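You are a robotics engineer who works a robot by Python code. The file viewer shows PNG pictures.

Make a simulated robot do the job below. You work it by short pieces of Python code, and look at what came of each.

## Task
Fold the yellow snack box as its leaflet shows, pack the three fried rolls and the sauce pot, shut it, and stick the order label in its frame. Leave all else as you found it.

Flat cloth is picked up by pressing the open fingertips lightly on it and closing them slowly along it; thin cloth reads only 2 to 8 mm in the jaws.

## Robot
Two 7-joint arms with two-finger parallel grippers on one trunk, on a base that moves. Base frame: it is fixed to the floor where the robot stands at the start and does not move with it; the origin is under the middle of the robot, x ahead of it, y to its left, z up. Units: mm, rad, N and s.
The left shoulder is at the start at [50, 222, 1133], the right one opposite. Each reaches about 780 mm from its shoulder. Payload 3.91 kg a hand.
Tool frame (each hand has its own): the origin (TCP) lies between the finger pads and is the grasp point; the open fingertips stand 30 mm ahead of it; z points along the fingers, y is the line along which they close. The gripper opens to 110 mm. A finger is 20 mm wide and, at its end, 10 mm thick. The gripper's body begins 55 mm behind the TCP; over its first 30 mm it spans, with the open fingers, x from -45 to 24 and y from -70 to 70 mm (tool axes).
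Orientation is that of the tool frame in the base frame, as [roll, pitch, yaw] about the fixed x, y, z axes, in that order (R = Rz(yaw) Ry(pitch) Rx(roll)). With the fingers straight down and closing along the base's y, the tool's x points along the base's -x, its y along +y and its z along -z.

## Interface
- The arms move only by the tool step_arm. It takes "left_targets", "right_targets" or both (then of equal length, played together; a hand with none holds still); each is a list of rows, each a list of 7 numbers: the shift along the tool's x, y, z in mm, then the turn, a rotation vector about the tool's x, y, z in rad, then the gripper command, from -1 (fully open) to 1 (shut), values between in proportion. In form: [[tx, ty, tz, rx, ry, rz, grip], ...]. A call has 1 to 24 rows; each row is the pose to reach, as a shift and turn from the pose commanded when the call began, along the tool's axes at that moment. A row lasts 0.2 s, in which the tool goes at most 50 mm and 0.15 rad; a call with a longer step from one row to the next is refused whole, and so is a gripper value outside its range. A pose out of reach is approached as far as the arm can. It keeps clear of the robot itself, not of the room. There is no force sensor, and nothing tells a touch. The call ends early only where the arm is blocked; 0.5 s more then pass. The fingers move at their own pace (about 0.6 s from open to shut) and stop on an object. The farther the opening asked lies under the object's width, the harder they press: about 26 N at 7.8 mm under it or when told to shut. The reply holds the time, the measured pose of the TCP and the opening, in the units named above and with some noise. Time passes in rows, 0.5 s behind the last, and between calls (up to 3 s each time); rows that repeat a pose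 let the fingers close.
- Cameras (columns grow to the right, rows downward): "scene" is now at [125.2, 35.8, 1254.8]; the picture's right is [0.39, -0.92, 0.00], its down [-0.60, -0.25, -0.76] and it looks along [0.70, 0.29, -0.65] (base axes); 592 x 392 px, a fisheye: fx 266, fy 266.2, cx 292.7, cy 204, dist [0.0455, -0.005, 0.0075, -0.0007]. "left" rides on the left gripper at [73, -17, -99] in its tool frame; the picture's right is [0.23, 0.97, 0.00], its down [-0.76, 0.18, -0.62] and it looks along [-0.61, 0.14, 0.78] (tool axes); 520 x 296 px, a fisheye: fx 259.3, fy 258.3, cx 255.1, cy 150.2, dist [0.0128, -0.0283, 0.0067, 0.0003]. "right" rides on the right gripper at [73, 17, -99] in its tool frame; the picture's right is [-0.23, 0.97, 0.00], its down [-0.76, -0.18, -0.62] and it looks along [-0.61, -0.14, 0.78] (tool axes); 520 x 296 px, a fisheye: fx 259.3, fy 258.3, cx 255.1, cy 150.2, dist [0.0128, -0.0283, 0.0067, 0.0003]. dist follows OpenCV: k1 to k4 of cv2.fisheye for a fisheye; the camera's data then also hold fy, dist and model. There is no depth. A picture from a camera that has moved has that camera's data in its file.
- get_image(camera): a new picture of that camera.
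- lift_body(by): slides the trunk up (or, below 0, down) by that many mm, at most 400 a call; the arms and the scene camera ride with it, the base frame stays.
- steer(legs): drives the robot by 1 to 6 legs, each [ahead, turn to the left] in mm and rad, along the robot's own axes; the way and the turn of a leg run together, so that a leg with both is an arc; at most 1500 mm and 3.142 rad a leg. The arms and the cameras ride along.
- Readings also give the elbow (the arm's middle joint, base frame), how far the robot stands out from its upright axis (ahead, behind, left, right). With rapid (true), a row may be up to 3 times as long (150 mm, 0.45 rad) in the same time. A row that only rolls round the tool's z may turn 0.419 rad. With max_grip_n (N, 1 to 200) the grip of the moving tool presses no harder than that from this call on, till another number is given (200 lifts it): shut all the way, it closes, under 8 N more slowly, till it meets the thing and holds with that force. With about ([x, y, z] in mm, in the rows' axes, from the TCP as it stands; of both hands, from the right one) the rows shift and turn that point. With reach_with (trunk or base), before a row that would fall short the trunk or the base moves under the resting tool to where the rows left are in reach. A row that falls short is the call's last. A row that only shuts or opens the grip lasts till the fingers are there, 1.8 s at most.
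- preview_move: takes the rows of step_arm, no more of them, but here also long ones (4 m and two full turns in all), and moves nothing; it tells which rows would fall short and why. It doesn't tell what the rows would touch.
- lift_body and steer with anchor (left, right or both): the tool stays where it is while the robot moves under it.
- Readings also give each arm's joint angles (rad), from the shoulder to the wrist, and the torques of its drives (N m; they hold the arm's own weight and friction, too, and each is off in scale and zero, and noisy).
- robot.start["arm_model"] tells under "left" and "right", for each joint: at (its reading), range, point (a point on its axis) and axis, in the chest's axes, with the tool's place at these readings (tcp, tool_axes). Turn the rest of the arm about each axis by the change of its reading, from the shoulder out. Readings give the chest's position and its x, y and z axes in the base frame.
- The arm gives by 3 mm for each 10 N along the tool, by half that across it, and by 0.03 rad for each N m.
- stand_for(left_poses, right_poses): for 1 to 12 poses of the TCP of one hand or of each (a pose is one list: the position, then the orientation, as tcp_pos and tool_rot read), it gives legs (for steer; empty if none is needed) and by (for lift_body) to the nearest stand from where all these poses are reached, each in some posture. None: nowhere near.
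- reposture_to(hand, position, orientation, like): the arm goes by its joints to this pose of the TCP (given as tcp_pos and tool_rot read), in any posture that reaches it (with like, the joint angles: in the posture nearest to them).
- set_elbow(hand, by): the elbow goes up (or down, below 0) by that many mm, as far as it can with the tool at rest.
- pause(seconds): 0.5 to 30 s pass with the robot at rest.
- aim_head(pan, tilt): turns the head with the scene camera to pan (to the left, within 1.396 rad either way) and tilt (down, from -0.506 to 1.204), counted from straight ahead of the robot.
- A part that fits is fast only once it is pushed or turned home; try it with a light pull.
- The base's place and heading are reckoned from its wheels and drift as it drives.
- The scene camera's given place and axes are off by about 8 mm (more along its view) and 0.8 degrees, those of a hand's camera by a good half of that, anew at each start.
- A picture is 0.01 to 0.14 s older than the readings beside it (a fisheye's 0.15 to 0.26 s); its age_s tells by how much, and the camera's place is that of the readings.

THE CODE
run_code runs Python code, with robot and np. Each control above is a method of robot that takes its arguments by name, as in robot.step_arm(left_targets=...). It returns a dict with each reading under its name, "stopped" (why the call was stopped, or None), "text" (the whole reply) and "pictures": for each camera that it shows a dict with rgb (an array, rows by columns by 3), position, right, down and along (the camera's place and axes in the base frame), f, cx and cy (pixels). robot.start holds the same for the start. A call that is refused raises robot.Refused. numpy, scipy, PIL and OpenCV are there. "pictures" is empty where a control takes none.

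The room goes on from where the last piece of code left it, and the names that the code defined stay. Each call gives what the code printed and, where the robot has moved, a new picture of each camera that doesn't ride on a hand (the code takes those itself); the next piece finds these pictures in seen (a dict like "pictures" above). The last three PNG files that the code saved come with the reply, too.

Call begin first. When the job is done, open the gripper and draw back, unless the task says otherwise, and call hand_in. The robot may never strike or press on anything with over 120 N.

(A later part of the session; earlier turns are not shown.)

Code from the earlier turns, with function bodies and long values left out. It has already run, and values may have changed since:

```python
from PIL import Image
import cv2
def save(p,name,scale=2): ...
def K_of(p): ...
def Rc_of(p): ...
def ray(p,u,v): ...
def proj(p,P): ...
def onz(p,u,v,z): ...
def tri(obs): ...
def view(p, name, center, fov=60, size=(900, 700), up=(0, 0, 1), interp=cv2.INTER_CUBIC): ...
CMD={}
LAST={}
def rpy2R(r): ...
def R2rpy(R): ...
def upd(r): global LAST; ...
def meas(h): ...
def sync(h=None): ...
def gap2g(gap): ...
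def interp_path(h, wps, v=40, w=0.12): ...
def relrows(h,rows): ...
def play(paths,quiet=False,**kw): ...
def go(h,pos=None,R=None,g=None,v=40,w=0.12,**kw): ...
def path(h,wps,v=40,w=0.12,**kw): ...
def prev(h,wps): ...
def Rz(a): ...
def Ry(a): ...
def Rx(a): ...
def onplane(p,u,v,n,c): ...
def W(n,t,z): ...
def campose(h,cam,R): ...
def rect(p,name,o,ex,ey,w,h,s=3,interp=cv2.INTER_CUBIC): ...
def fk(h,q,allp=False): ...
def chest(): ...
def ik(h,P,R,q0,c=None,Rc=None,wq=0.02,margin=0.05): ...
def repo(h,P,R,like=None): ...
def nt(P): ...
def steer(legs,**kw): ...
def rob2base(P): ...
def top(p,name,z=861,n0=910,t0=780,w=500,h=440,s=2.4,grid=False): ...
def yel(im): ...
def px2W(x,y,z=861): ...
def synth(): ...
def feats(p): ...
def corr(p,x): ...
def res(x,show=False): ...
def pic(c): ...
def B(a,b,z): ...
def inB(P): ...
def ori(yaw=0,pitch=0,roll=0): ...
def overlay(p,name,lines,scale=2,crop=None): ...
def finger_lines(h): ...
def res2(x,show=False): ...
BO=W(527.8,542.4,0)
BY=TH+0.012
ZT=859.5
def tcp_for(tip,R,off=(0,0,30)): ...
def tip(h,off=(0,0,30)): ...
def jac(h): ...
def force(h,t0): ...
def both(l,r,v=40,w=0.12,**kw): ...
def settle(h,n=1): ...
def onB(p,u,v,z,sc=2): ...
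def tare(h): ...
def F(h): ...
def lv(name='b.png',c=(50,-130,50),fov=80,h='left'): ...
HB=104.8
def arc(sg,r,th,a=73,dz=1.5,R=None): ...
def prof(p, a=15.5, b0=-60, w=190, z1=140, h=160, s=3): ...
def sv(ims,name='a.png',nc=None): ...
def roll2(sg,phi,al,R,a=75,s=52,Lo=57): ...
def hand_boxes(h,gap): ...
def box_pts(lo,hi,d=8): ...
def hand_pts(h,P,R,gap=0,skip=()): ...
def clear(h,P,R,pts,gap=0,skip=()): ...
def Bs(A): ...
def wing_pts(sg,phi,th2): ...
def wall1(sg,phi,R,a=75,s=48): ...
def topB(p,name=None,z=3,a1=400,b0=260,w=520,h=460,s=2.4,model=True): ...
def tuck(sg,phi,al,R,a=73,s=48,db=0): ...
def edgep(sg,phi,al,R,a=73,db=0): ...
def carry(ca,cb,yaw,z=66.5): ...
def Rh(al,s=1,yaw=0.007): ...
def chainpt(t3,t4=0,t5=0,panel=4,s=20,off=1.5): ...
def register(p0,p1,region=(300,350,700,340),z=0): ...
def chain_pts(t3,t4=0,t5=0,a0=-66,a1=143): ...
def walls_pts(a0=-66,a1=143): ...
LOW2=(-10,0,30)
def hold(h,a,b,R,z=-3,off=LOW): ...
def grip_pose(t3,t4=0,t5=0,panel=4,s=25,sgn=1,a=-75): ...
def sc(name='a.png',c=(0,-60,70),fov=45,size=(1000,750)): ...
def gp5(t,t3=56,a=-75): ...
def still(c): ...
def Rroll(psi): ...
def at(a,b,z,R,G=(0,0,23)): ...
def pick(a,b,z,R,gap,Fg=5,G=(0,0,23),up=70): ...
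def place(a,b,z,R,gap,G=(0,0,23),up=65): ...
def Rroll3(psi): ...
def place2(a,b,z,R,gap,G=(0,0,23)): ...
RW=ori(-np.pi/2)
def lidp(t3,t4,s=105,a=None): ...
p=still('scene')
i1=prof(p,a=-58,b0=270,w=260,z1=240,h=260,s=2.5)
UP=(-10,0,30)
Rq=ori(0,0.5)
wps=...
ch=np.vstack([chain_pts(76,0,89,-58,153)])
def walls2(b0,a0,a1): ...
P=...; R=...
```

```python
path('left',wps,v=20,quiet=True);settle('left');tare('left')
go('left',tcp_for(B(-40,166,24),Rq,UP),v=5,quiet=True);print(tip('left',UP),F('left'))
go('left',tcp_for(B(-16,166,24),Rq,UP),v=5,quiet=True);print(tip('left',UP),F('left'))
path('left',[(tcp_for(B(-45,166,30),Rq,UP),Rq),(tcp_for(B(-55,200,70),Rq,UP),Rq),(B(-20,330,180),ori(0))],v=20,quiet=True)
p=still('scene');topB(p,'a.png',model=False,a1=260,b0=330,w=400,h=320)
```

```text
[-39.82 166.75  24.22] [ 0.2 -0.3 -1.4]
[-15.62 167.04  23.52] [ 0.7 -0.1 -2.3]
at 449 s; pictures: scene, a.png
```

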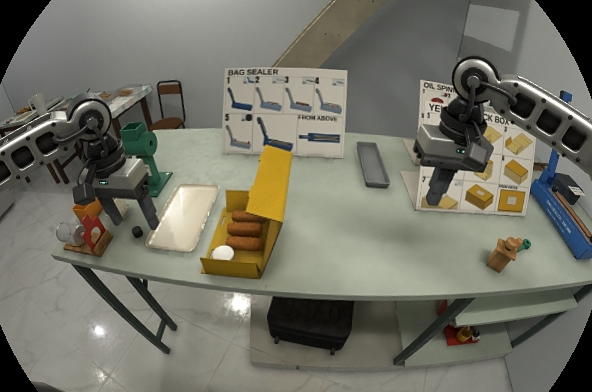

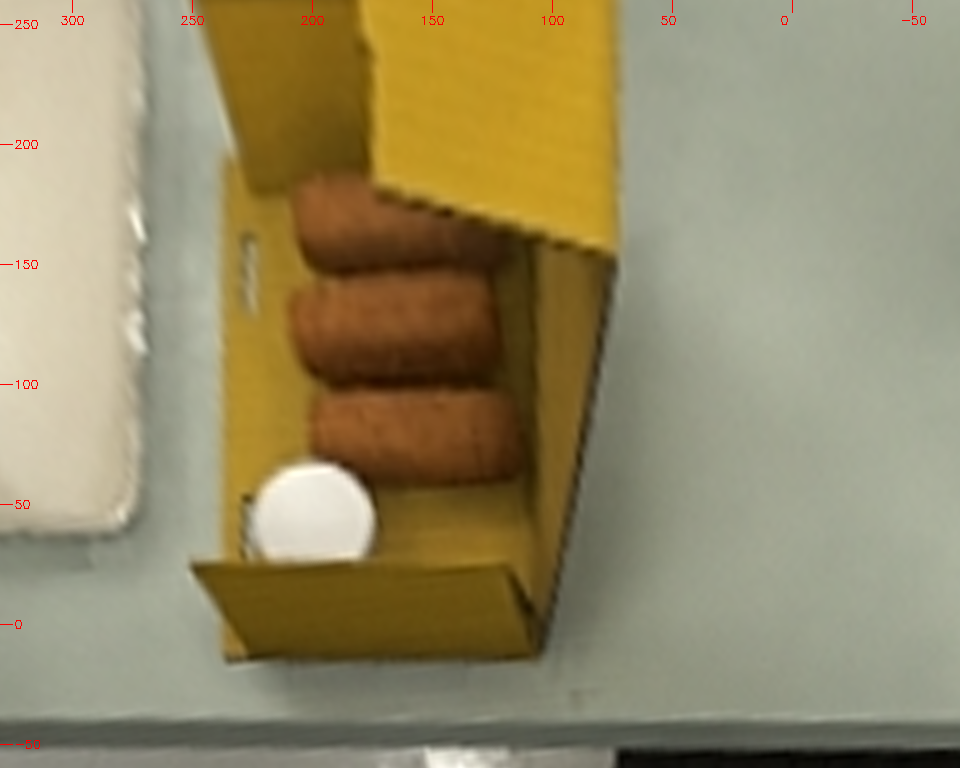

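```python
AC=91;RS=ori(np.pi/2,-0.78)
def stop(b,z,a=None): return (tcp_for(B(AC if a is None else a,b,z),RS,LOW2),RS)
H3=np.array([105.5,3.]);ch=chain_pts(76,0,89,-13,196)
print(clear('left',*stop(246,1),ch,80),[ (t4,clear('left',*stop(240,1),chain_pts(90,t4,89,-13,196),80)) for t4 in (20,40,50,60,70,80,85)])
wps=[(B(70,330,160),ori(np.pi/2,-0.3),gap2g(80)),stop(262,70),stop(250,25),stop(248,8)]
r=prev('left',wps+[stop(100,1)]);assert 'every row' in r['text']
path('left',wps,v=25,quiet=True);settle('left');tare('left')
for z in (4,2,1):
    go('left',*stop(247,z),quiet=True);print(tip('left',LOW2),F('left'))
    if F('left')[2]>1.5 or tip('left',LOW2)[2]<1: break
z0=z
go('left',*stop(215,z0),v=5,quiet=True);print(tip('left',LOW2),F('left'))
sc('a.png',c=(91,170,40))
```

```text
('cam', 125.2) [(20, ('cam', 29.6)), (40, ('cam', 34.9)), (50, ('body', 36.1)), (60, ('F+', 25.0)), (70, ('F+', 8.7)), (80, ('f+', -2.3)), (85, ('f-', -4.5))]
every row is in reach
[ 91.71 246.8    5.01] [-0.1  0.5  0.4]
[ 91.45 246.25   3.21] [0.2 0.6 0.4]
[ 91.01 246.17   2.31] [0.3 0.6 0.3]
[ 91.7  215.94   2.41] [-0.1  2.8  4.6]
at 458 s; pictures: scene, a.png
```

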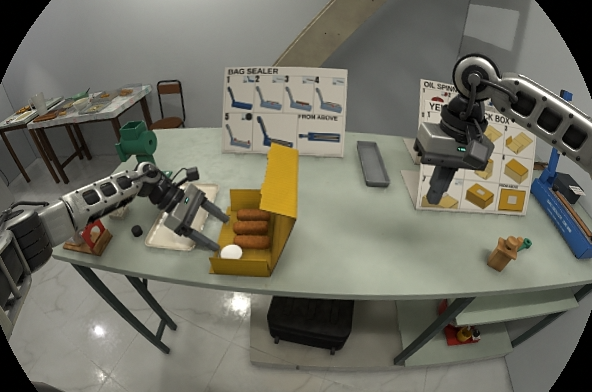

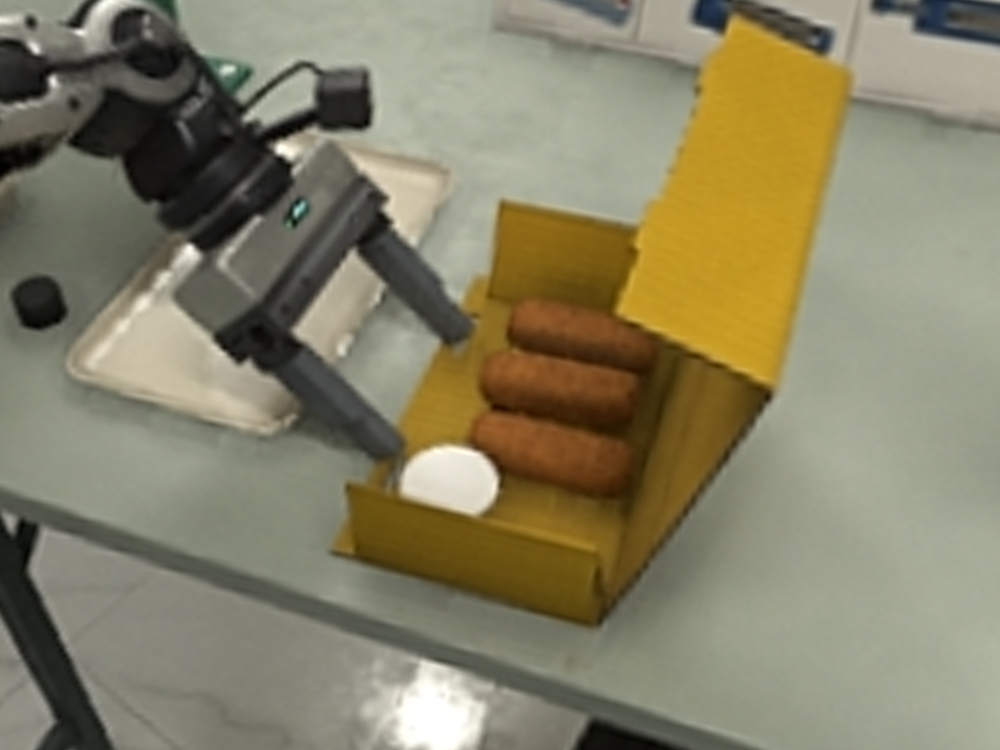

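```python
p=still('left');save(p,'a.png');topB(pic('scene'),'b.png',model=False,a1=230,b0=300,w=300,h=280)
```

```text
at 458 s; pictures: scene, a.png, b.png
```

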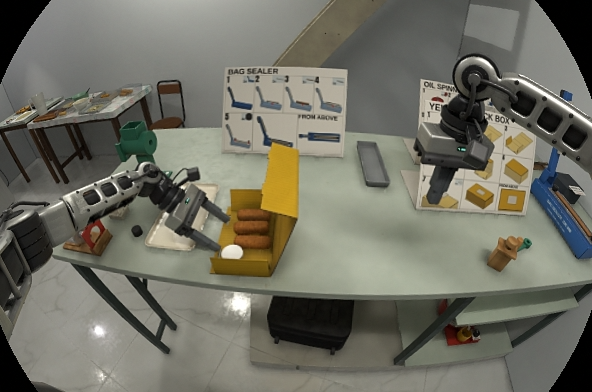

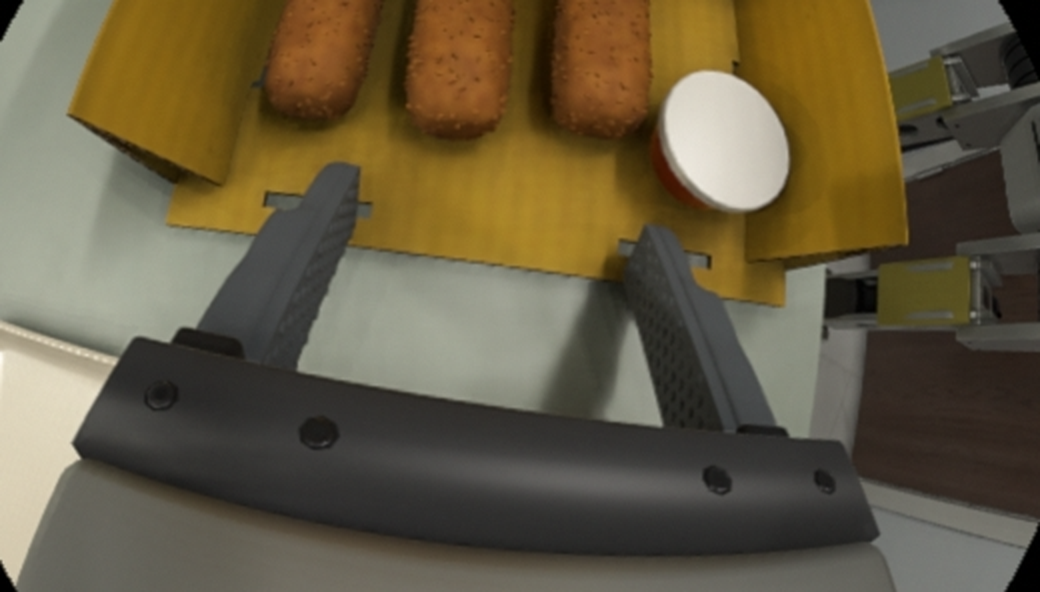

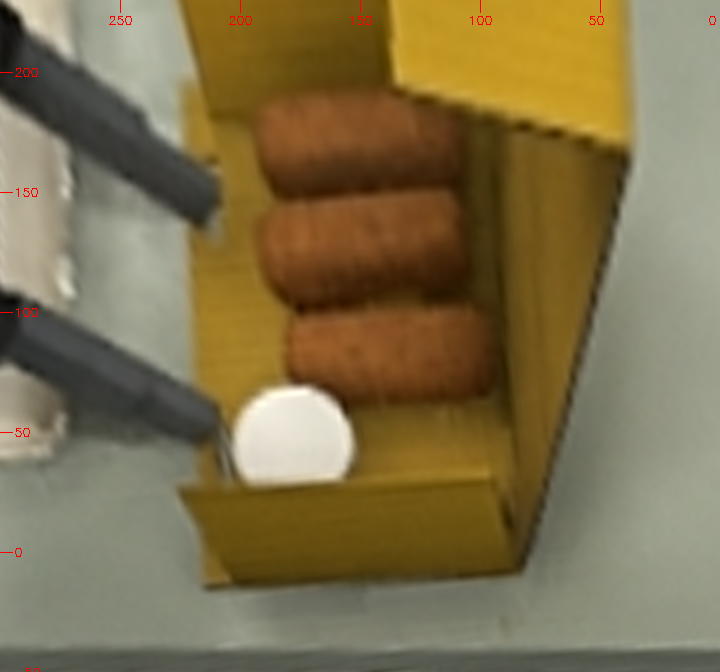

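```python
path('left',[stop(215,8),stop(235,8),stop(235,3)],v=10,quiet=True);tare('left')
for z in (1,0,-1,-2,-3,-4):
    go('left',*stop(235,z),quiet=True);print(z,tip('left',LOW2),F('left'))
    if F('left')[2]>2: break
z0=z
go('left',*stop(190,z0),v=5,quiet=True);print(tip('left',LOW2),F('left'))
topB(still('left'),'a.png',model=False,a1=230,b0=260,w=200,h=280,s=3)
```

```text
1 [ 92.  236.9   1.8] [ 0.1  0.1 -0.2]
0 [ 91.49 236.94   1.7 ] [ 0.3  0.2 -0.4]
-1 [ 92.02 235.54   0.7 ] [ 0.4  0.1 -0.1]
-2 [ 92.   235.51   0.71] [-0.6  0.7  3.5]
[ 93.44 192.99   3.53] [0.2 4.8 8.6]
at 464 s; pictures: scene, a.png
```

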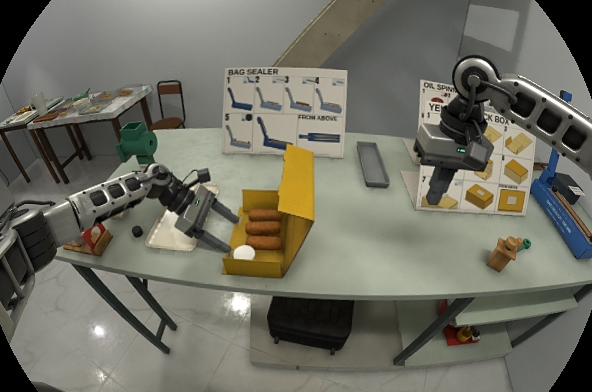

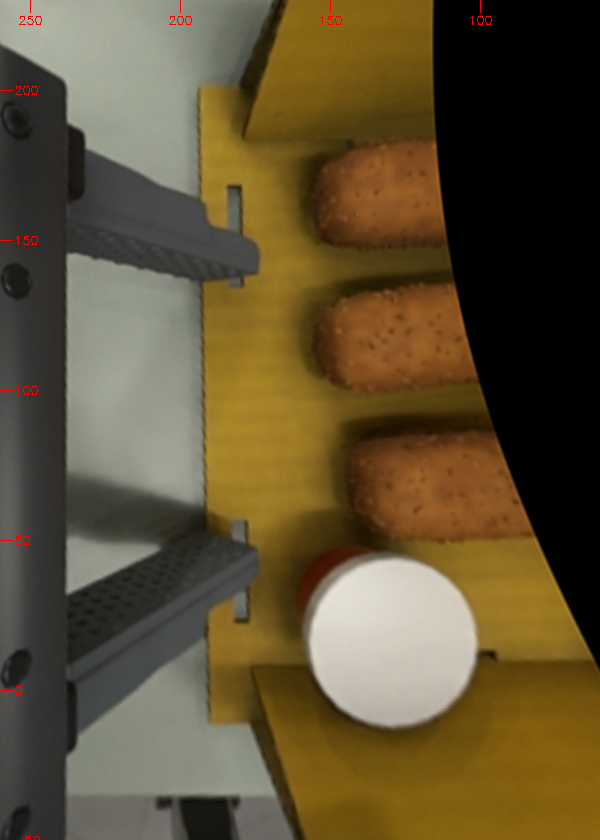

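```python
go('left',*stop(190,-0.5),quiet=True);print(tip('left',LOW2),F('left'))
go('left',*stop(110,-0.5),v=6,quiet=True);print(tip('left',LOW2),F('left'))
topB(still('left'),'a.png',model=False,a1=230,b0=180,w=200,h=280,s=3)
p=pic('scene');sv([prof(p,a=-11,b0=160,w=280,z1=240,h=260,s=2.5)],'b.png')
```

```text
[ 92.73 192.42   2.84] [2.3 2.9 4.5]
[ 91.97 112.28   5.14] [-2.   5.9  8.7]
at 469 s; pictures: scene, a.png, b.png
```

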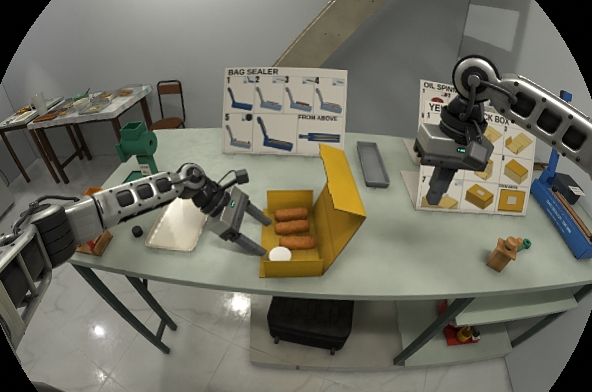

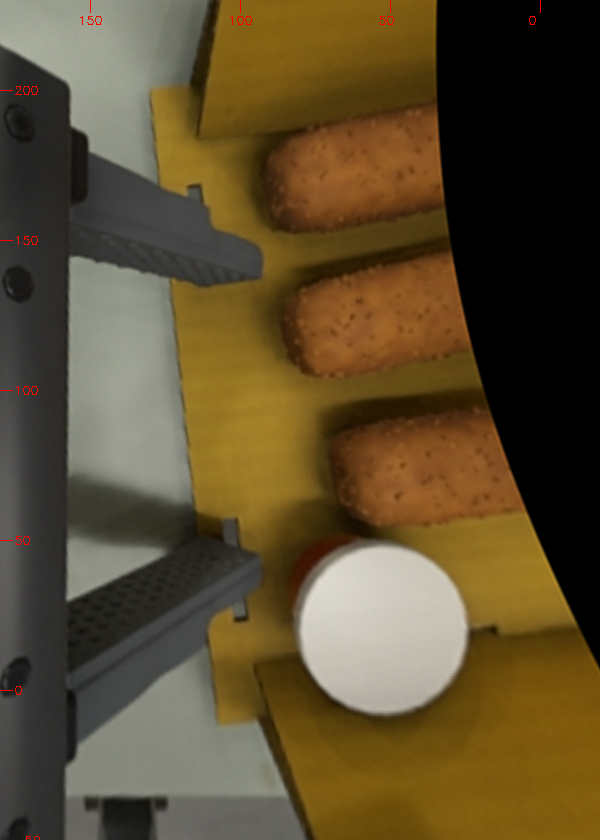

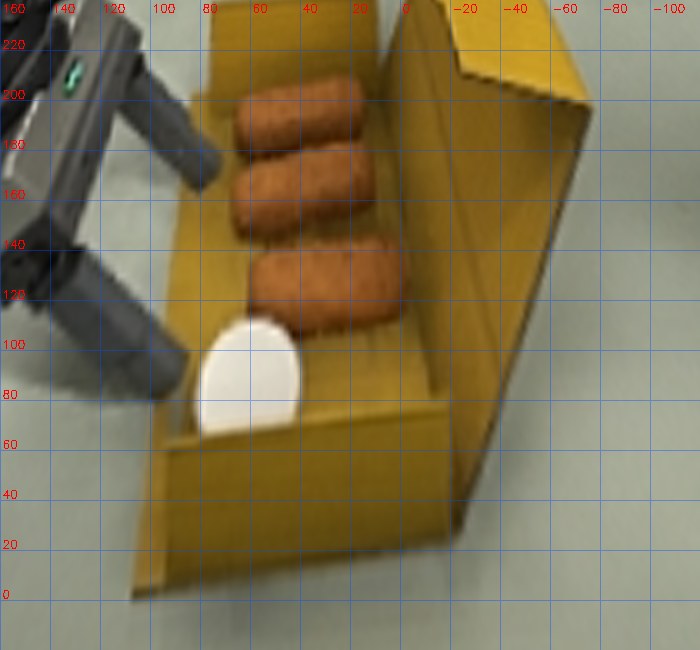

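```python
BO0,BY0=BO.copy(),BY
go('left',*stop(114,15),v=6,quiet=True)
lipc=B(95,118.7,0);BY=BY0+0.1057;BO=lipc-Rz(BY)@np.array([0,131.,0]);BO[2]=0
H3=np.array([0.,3.]);AC=0;RS=ori(np.pi/2,-0.78);RW=ori(0)
go('left',*stop(140,14),v=10,quiet=True);settle('left')
def topX(p,name=None,z=3,s=3):
    im=topB(p,None,z=z,a1=130,b0=170,w=220,h=260,s=s,model=False)
    def pl(pts): cv2.polylines(im,[np.array([((170-b)*s*8,(130-a)*s*8) for a,b in pts]).round().astype(np.int32)],True,(255,0,0),1,cv2.LINE_AA,3)
    pl([(-HB,0),(HB,0),(HB,131),(-HB,131)])
    for sg in(1,-1): pl([(sg*38,117.5),(sg*72,117.5),(sg*72,122.5),(sg*38,122.5)])
    if name: Image.fromarray(im).save(name)
    return im
p=still('left');q=pic('scene');sv([topX(p),topX(q)]);sv([prof(q,a=-105,b0=160,w=280,z1=240,h=260,s=2.5)],'b.png')
r=prev('right',[(B(0,-150,230),RW),lidp(70,0),lidp(90,0),lidp(90,45),lidp(90,90)])
```

```text
every row is in reach
at 472 s; pictures: scene, a.png, b.png
```

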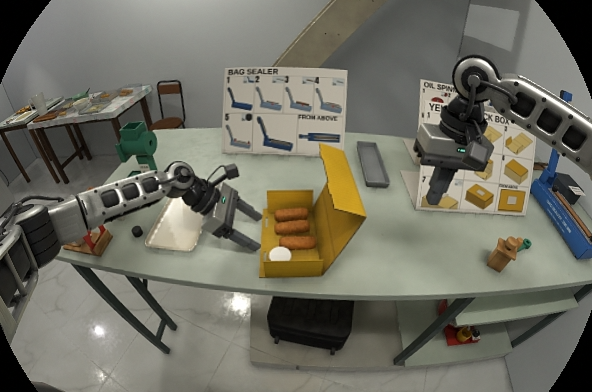

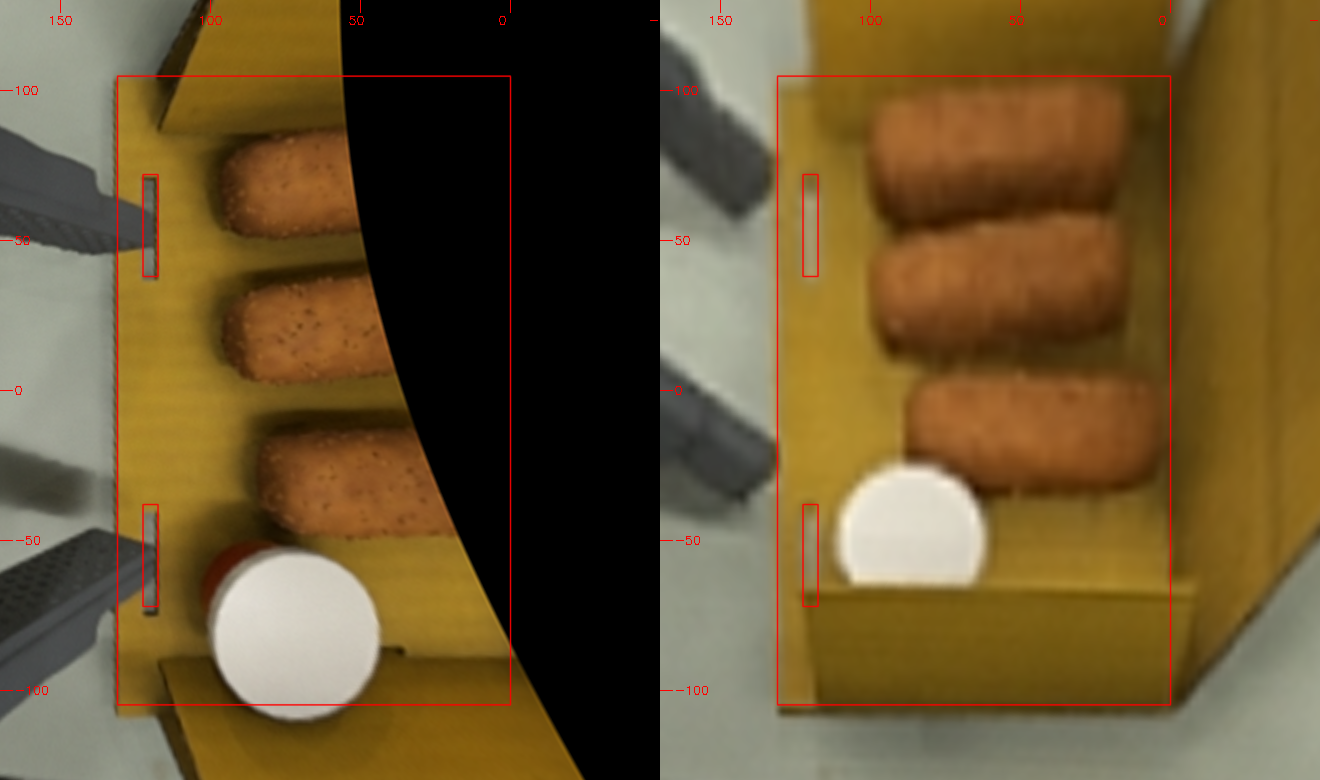

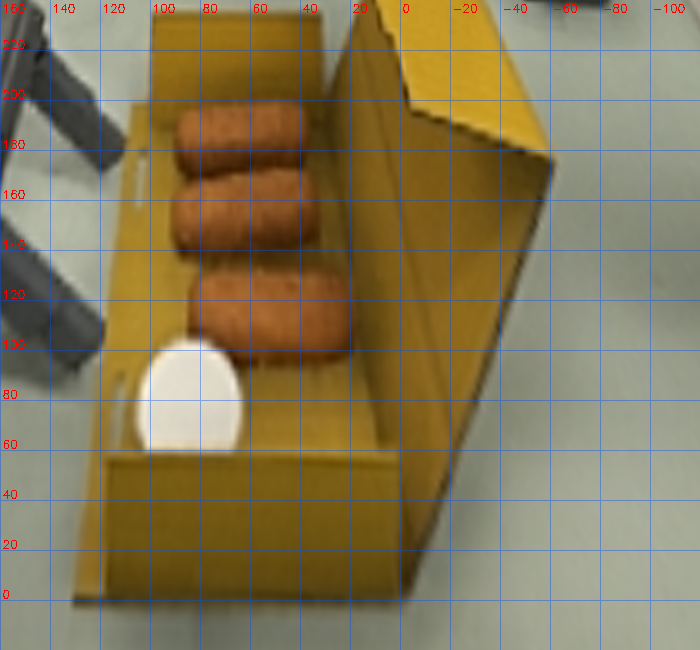

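```python
BO=B(-2.5,0,0);BO[2]=0
go('left',*stop(126,10),quiet=True);tare('left')
for z in (4,2,0,-1.5):
    go('left',*stop(126,z),quiet=True);print(tip('left',LOW2),F('left'))
    if F('left')[2]>6: break
path('right',[(B(0,-150,230),RW,1),(tcp_for(B(0,-95,162),RW),RW)],quiet=True);settle('right');tare('right')
ims=[]
for seq in [[(68,0),(73,1),(78,4),(82,8)],[(85,14),(87,21),(89,28)]]:
    path('right',[lidp(*t) for t in seq],v=10,quiet=True);print(seq[-1],tip('right'),F('right'),F('left'))
    ims.append(prof(still('scene'),a=-107,b0=170,w=240,z1=240,h=260,s=2.5))
sv(ims)
```

```text
[  2.32 126.98   5.58] [ 0.1  0.4 -0.3]
[  1.31 127.17   3.88] [-0.1  0.5  0.6]
[  1.45 127.34   3.64] [-0.2 -0.5  3.3]
[  1.51 127.28   3.67] [-0.6 -0.1  5.5]
(82, 8) [ -3.2  -22.87 169.  ] [ 0.3 -0.7  0.3] [-0.7 -0.   5.6]
(89, 28) [ -3.32  33.88 161.  ] [-0.3 -2.2  2.5] [ 0.1 -0.4  4.7]
at 481 s; pictures: scene, a.png
```

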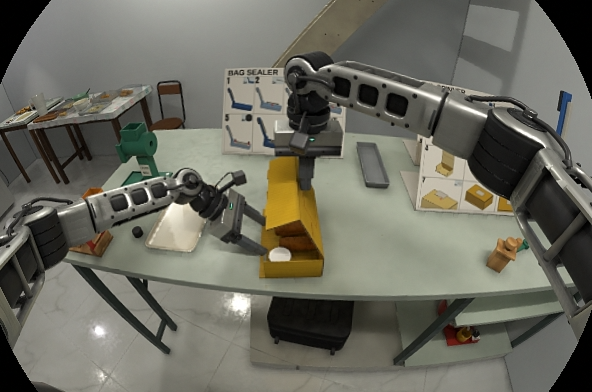

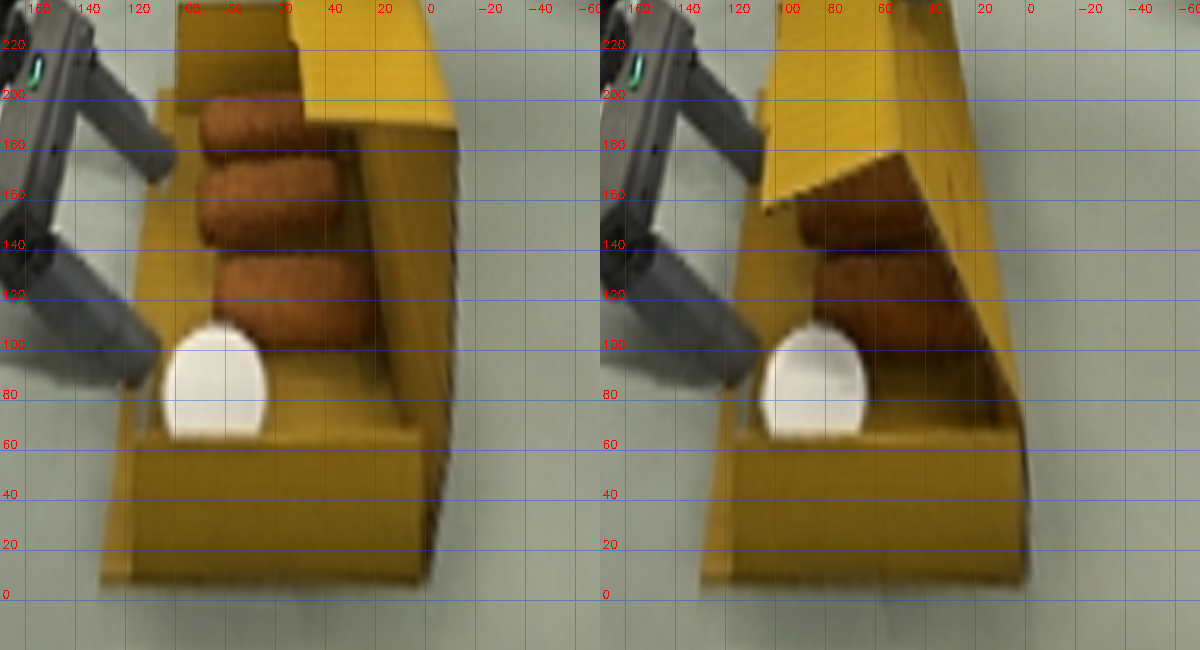

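```python
Pl,Rl_=meas('left');print([clear('left',Pl,Rl_,hand_pts('right',*lidp(92,t)),80) for t in (40,50,60,70)],[clear('left',Pl,Rl_,chain_pts(92,t,89,-105,105),80) for t in (40,50,60,70)])
ims=[]
for seq in [[(91,33),(92,39),(92,45)],[(92,51),(92,57)]]:
    path('right',[lidp(*t) for t in seq],v=10,quiet=True);print(seq[-1],tip('right'),F('right'),F('left'))
    ims.append(prof(still('scene'),a=-110,b0=170,w=240,z1=240,h=260,s=2.5))
    if np.linalg.norm(F('right'))>7: break
sv(ims);save(pic('left'),'b.png')
```

```text
[('cam', 40.3), ('cam', 22.0), ('cam', 4.0), ('cam', -11.9)] [('cam', 32.4), ('body', 24.1), ('F+', 13.0), ('F+', -2.7)]
(92, 45) [ -2.33  67.11 138.5 ] [-1.9 -1.7  2.9] [ 1.3 -0.4  4.9]
(92, 57) [ -1.33  81.37 121.6 ] [-2.1 -1.8  3.7] [ 1.6 -0.6  4.7]
at 485 s; pictures: scene, a.png, b.png
```

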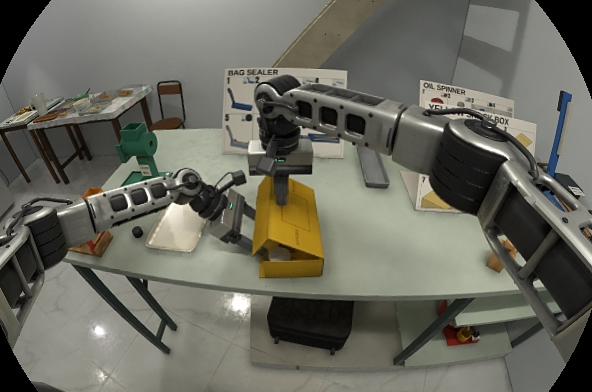

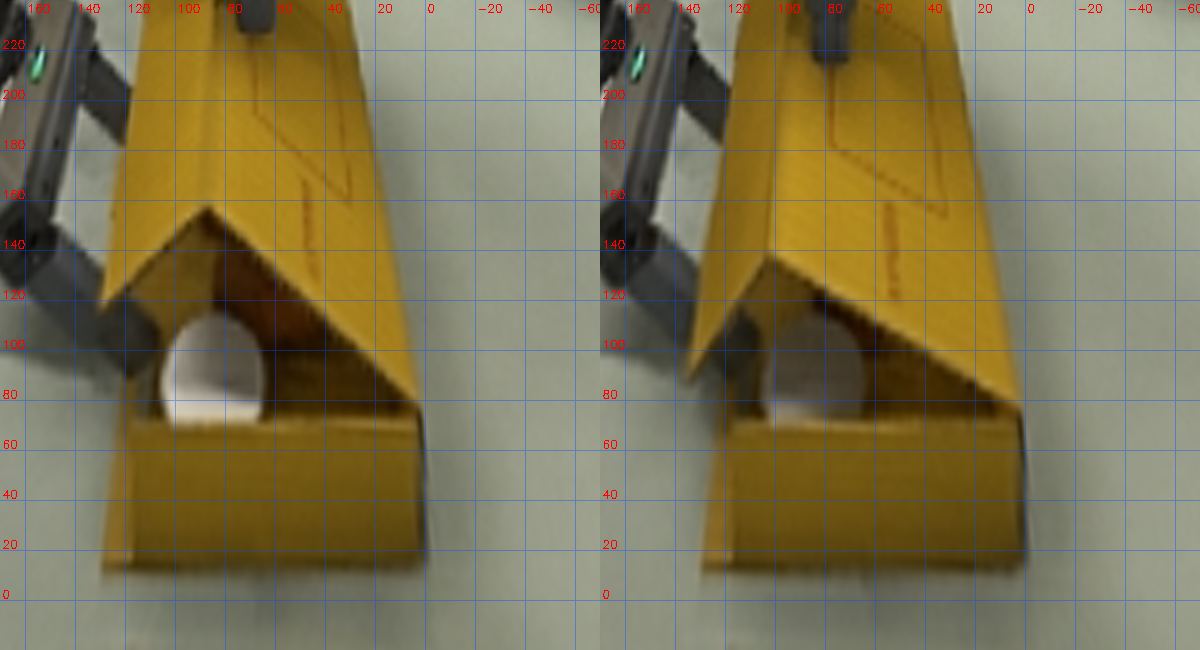

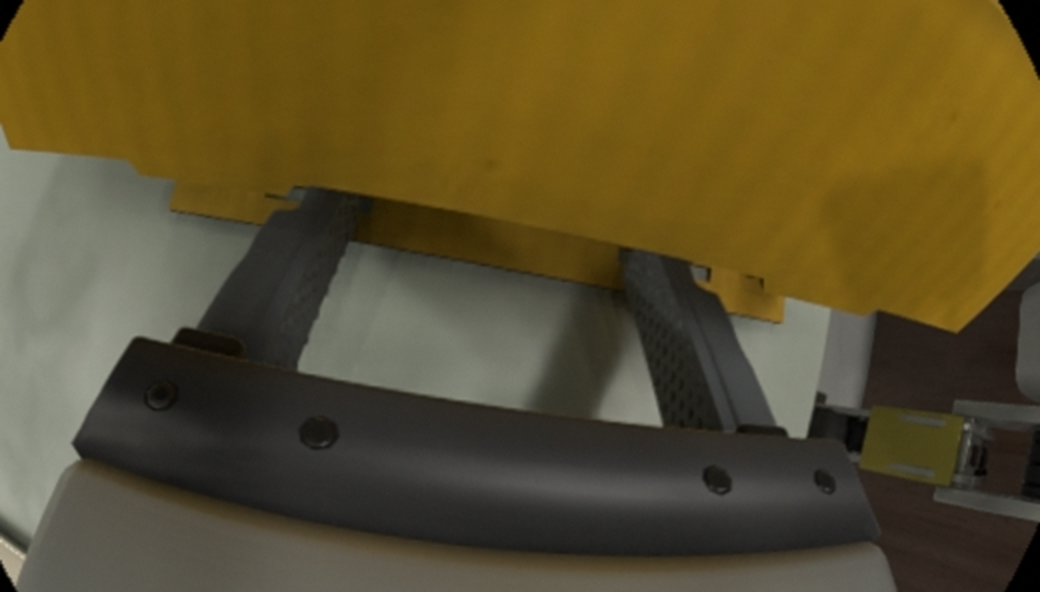

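```python
path('left',[stop(127,6),stop(150,7),stop(175,12)],v=8,quiet=True)
ims=[];im2=[]
for seq in [[(92,62),(92,67),(92,72)],[(91.5,77),(91,82)]]:
    path('right',[lidp(*t) for t in seq],v=6,quiet=True);print(seq[-1],tip('right'),F('right'))
    ims.append(prof(still('scene'),a=-105,b0=170,w=200,z1=130,h=150,s=3));im2.append(view(pic('left'),None,B(0,122,10),fov=85,size=(900,450)))
sv(ims);sv(im2,'b.png',nc=1)
```

```text
(92, 72) [-1.9  90.85 97.  ] [ 0.  -0.1  4.8]
(91, 82) [-2.53 95.36 82.3 ] [0.3 1.7 4.7]
at 490 s; pictures: scene, a.png, b.png
```

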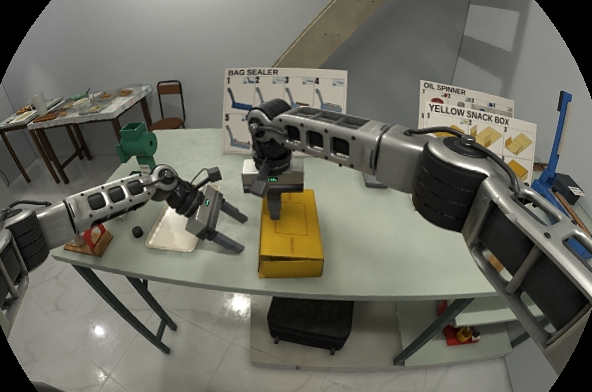

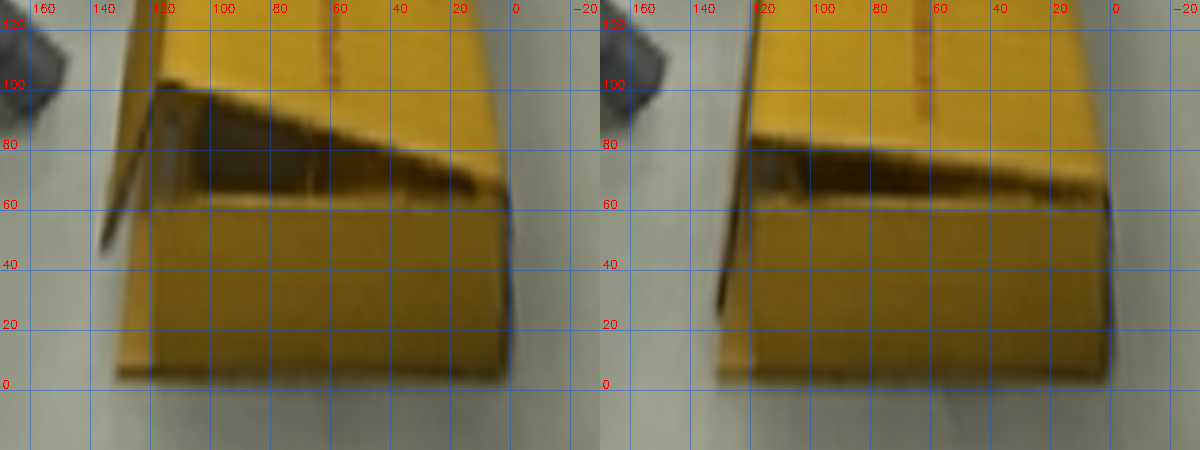

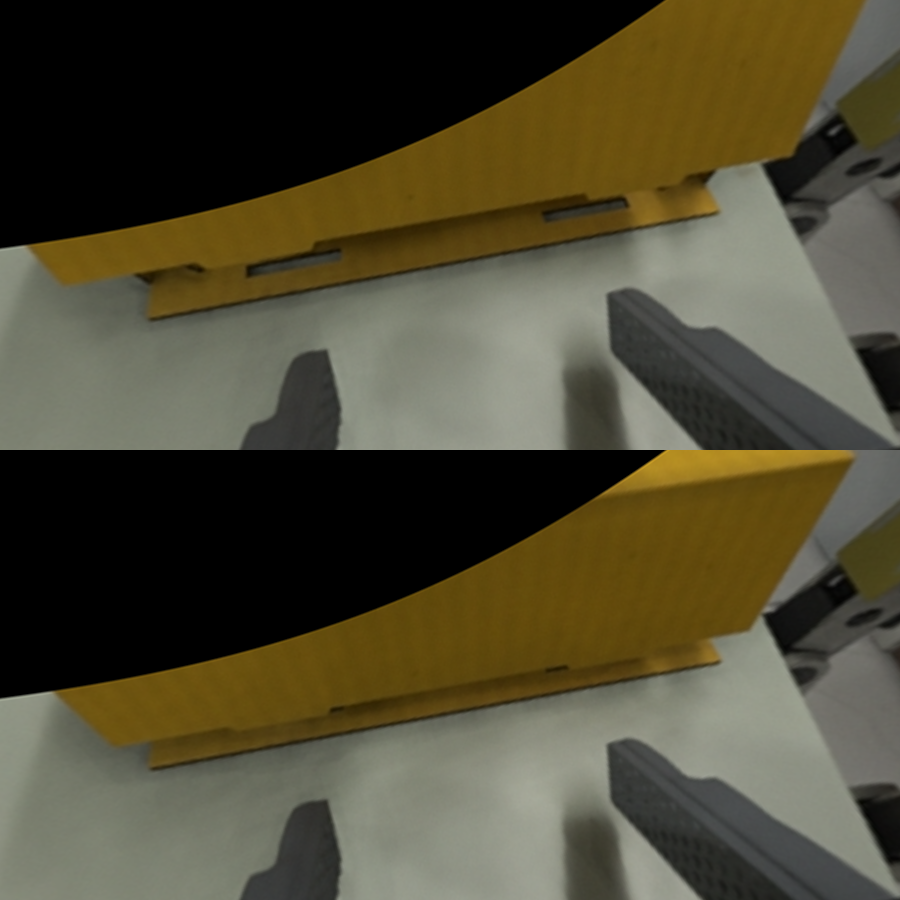

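```python
tare('right');ims=[];im2=[]
for z in (76,72,69,66.5):
    go('right',tcp_for(B(0,95,z),RW),v=4,quiet=True);f=F('right');print(z,tip('right'),f)
    ims.append(prof(still('scene'),a=-105,b0=150,w=100,z1=90,h=100,s=4));im2.append(view(pic('left'),None,B(0,122,5),fov=75,size=(1100,300)))
    if f[2]>4: break
sv(ims);sv(im2,'b.png',nc=1)
```

```text
76 [-2.84 94.81 75.3 ] [-0.3 -0.3  0.6]
72 [-2.8  95.53 71.2 ] [ 0.  -0.7  0.6]
69 [-2.58 93.94 67.9 ] [-1.2 -1.3  0.9]
66.5 [-2.51 93.97 67.8 ] [-1.5 -2.   4.9]
at 495 s; pictures: scene, a.png, b.png
```

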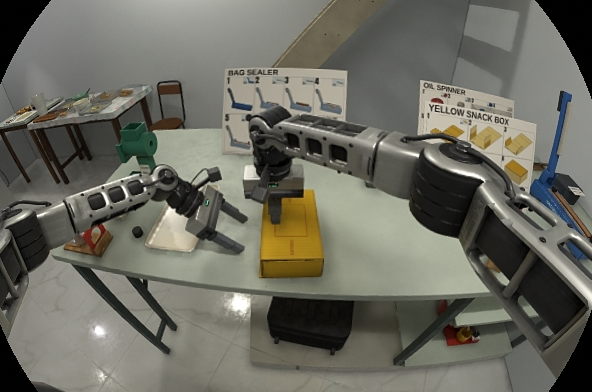

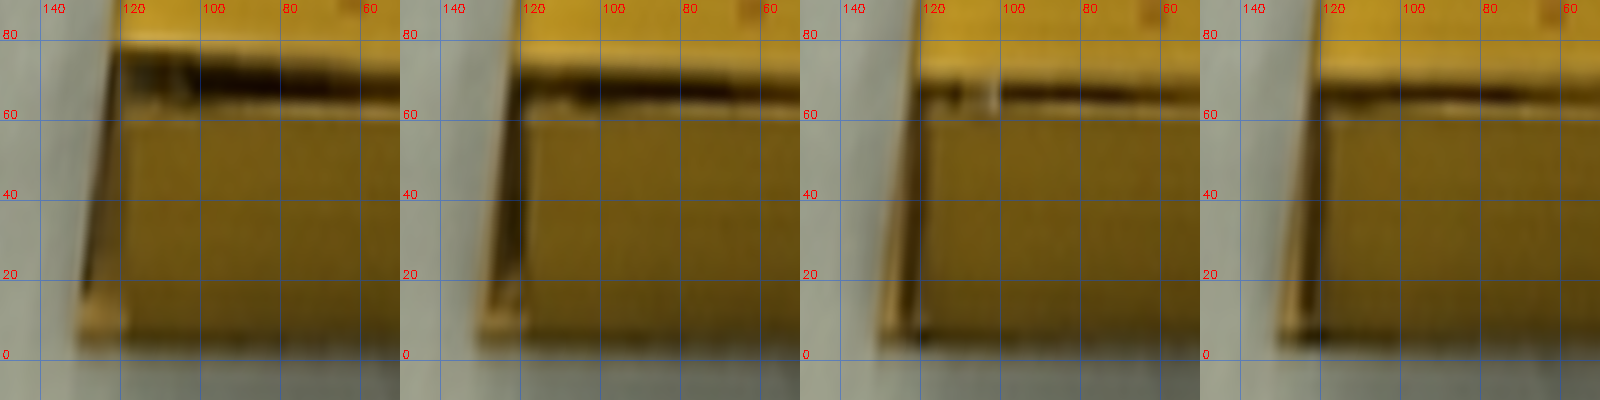

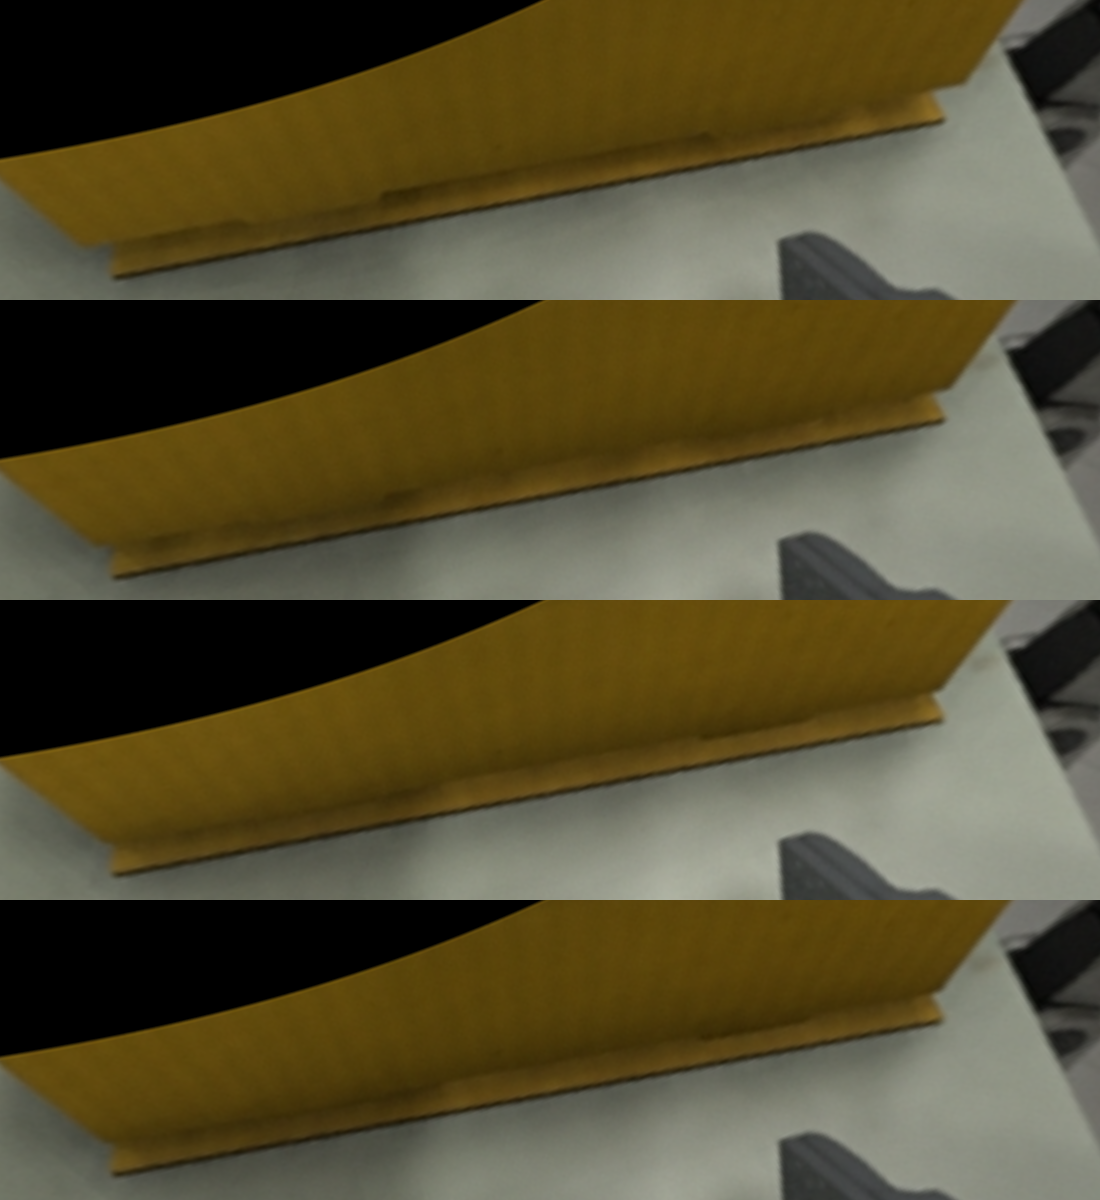

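```python
RS2=ori(np.pi/2,-1.0);UP2=(10,0,30)
def nud(b,z=26): return (tcp_for(B(0,b,z),RS2,UP2),RS2)
Pr,Rr=meas('right');print(clear('left',*nud(120),hand_pts('right',Pr,Rr),80),inB(hand_pts('left',*nud(120),80))[:,2].min(),inB(hand_pts('left',*nud(150),80))[:,2].min())
path('left',[nud(155,35),nud(135)],v=10,quiet=True);settle('left');tare('left');print(tip('left',UP2))
ims=[];im2=[]
for b in (128,126,124.5,123,121.5,120):
    go('left',*nud(b),v=3,quiet=True);f=F('left');print(b,tip('left',UP2),f,tip('right'),F('right'))
    ims.append(prof(still('scene'),a=-105,b0=150,w=70,z1=90,h=100,s=4))
    if f[1]>3.5 or tip('right')[2]<65.8: break
sv(ims);view(pic('left'),'b.png',B(0,122,5),fov=85,size=(1100,400))
```

```text
Traceback (most recent call last):
  File "code103", line 4, in <module>
    Pr,Rr=meas('right');print(clear('left',*nud(120),hand_pts('right',Pr,Rr),80),inB(hand_pts('left',*nud(120),80))[:,2].min(),inB(hand_pts('left',*nud(150),80))[:,2].min())
                                                                                 ~~~^^^^^^^^^^^^^^^^^^^^^^^^^^^^^^^
  File "code24", line 7, in inB
    def inB(P): return Rz(BY).T@(np.asarray(P)-BO)-np.array([0,0,ZT])
                       ~~~~~~~~^^~~~~~~~~~~~~~~~~~
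ValueError: matmul: Input operand 1 has a mismatch in its core dimension 0, with gufunc signature (n?,k),(k,m?)->(n?,m?) (size 2130 is different from 3)
at 495 s; pictures: none, as the robot has not moved
```

```python
def inB(P): return (np.asarray(P)-BO)@Rz(BY)-np.array([0,0,ZT])
cl=clear('left',*nud(120),hand_pts('right',Pr,Rr),80);print(cl,inB(hand_pts('left',*nud(120),80))[:,2].min())
assert cl[1]>0
path('left',[nud(155,35),nud(135)],v=10,quiet=True);settle('left');tare('left');print(tip('left',UP2))
ims=[];im2=[]
for b in (128,126,124.5,123,121.5,120):
    go('left',*nud(b),v=3,quiet=True);f=F('left');print(b,tip('left',UP2),f,tip('right'),F('right'))
    ims.append(prof(still('scene'),a=-105,b0=150,w=70,z1=90,h=100,s=4))
    if f[1]>3.5 or tip('right')[2]<65.8: break
sv(ims);view(pic('left'),'b.png',B(0,122,5),fov=85,size=(1100,400))
```

```text
('cam', 1.7) 9.170580303842144
[ -0.42 136.04  25.58]
128 [ -0.92 128.83  24.81] [-0.6  0.5  0.8] [-2.51 93.97 67.8 ] [-1.2 -1.7  4.7]
126 [ -0.98 126.9   25.61] [-0.8  0.8  1. ] [-2.51 93.97 67.8 ] [-1.  -1.7  4.4]
124.5 [  0.68 126.59  23.68] [-0.3  1.8  1.5] [-2.42 93.93 67.8 ] [-0.9 -2.2  4. ]
123 [  0.95 126.43  23.68] [-0.7  5.   3.7] [-2.42 93.93 67.8 ] [-1.  -2.4  4.4]
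at 502 s; pictures: scene, a.png, b.png
```

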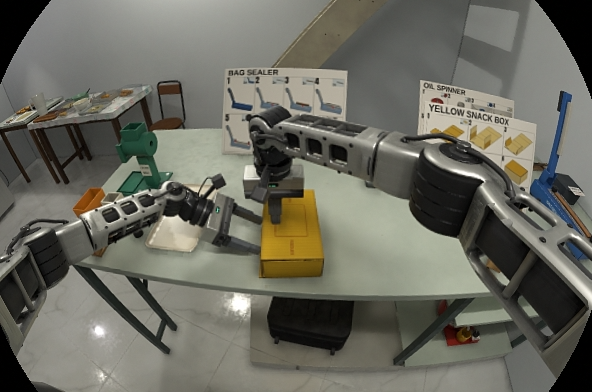

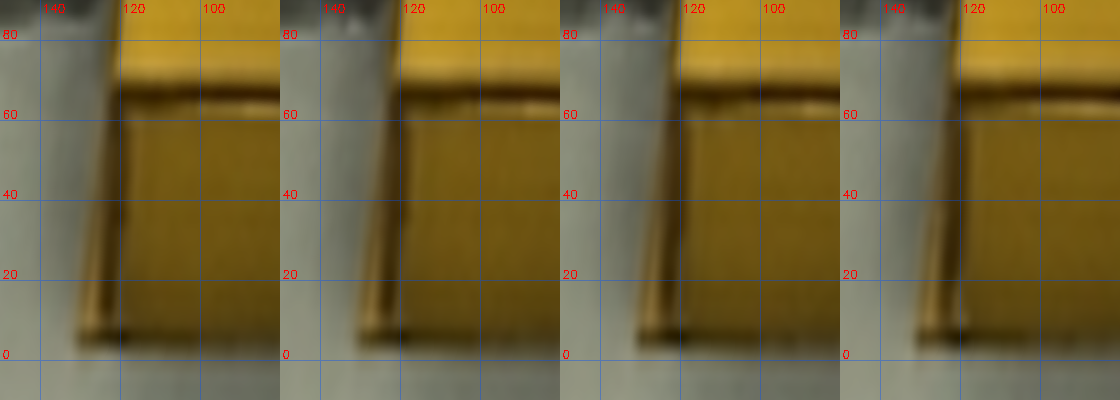

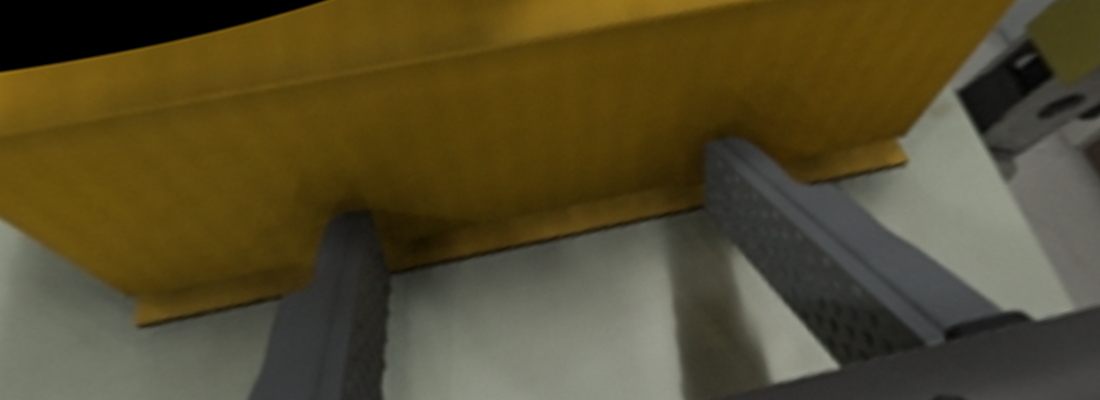

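```python
go('left',*nud(124),quiet=True)
for z in (68,69,70,71):
    go('right',tcp_for(B(0,95,z),RW),quiet=True);print(z,tip('right'),F('right'),tip('left',UP2),F('left'))
    if z>=69 and tip('left',UP2)[1]<125: break
sv([prof(still('scene'),a=-105,b0=150,w=170,z1=90,h=100,s=5)]);view(pic('left'),'b.png',B(0,122,5),fov=85,size=(1100,400))
```

```text
68 [-2.42 93.93 67.8 ] [-0.2 -1.7  1.6] [  0.7  126.39  23.41] [0.4 2.9 1.9]
69 [-2.42 93.93 67.8 ] [-0.2 -1.8 -0.3] [  0.7  126.39  23.41] [0.5 1.6 1.1]
70 [-1.14 93.5  68.9 ] [-0.7 -1.5 -1.1] [  1.29 124.59  25.48] [0.1 0.8 0.5]
at 504 s; pictures: scene, a.png, b.png
```

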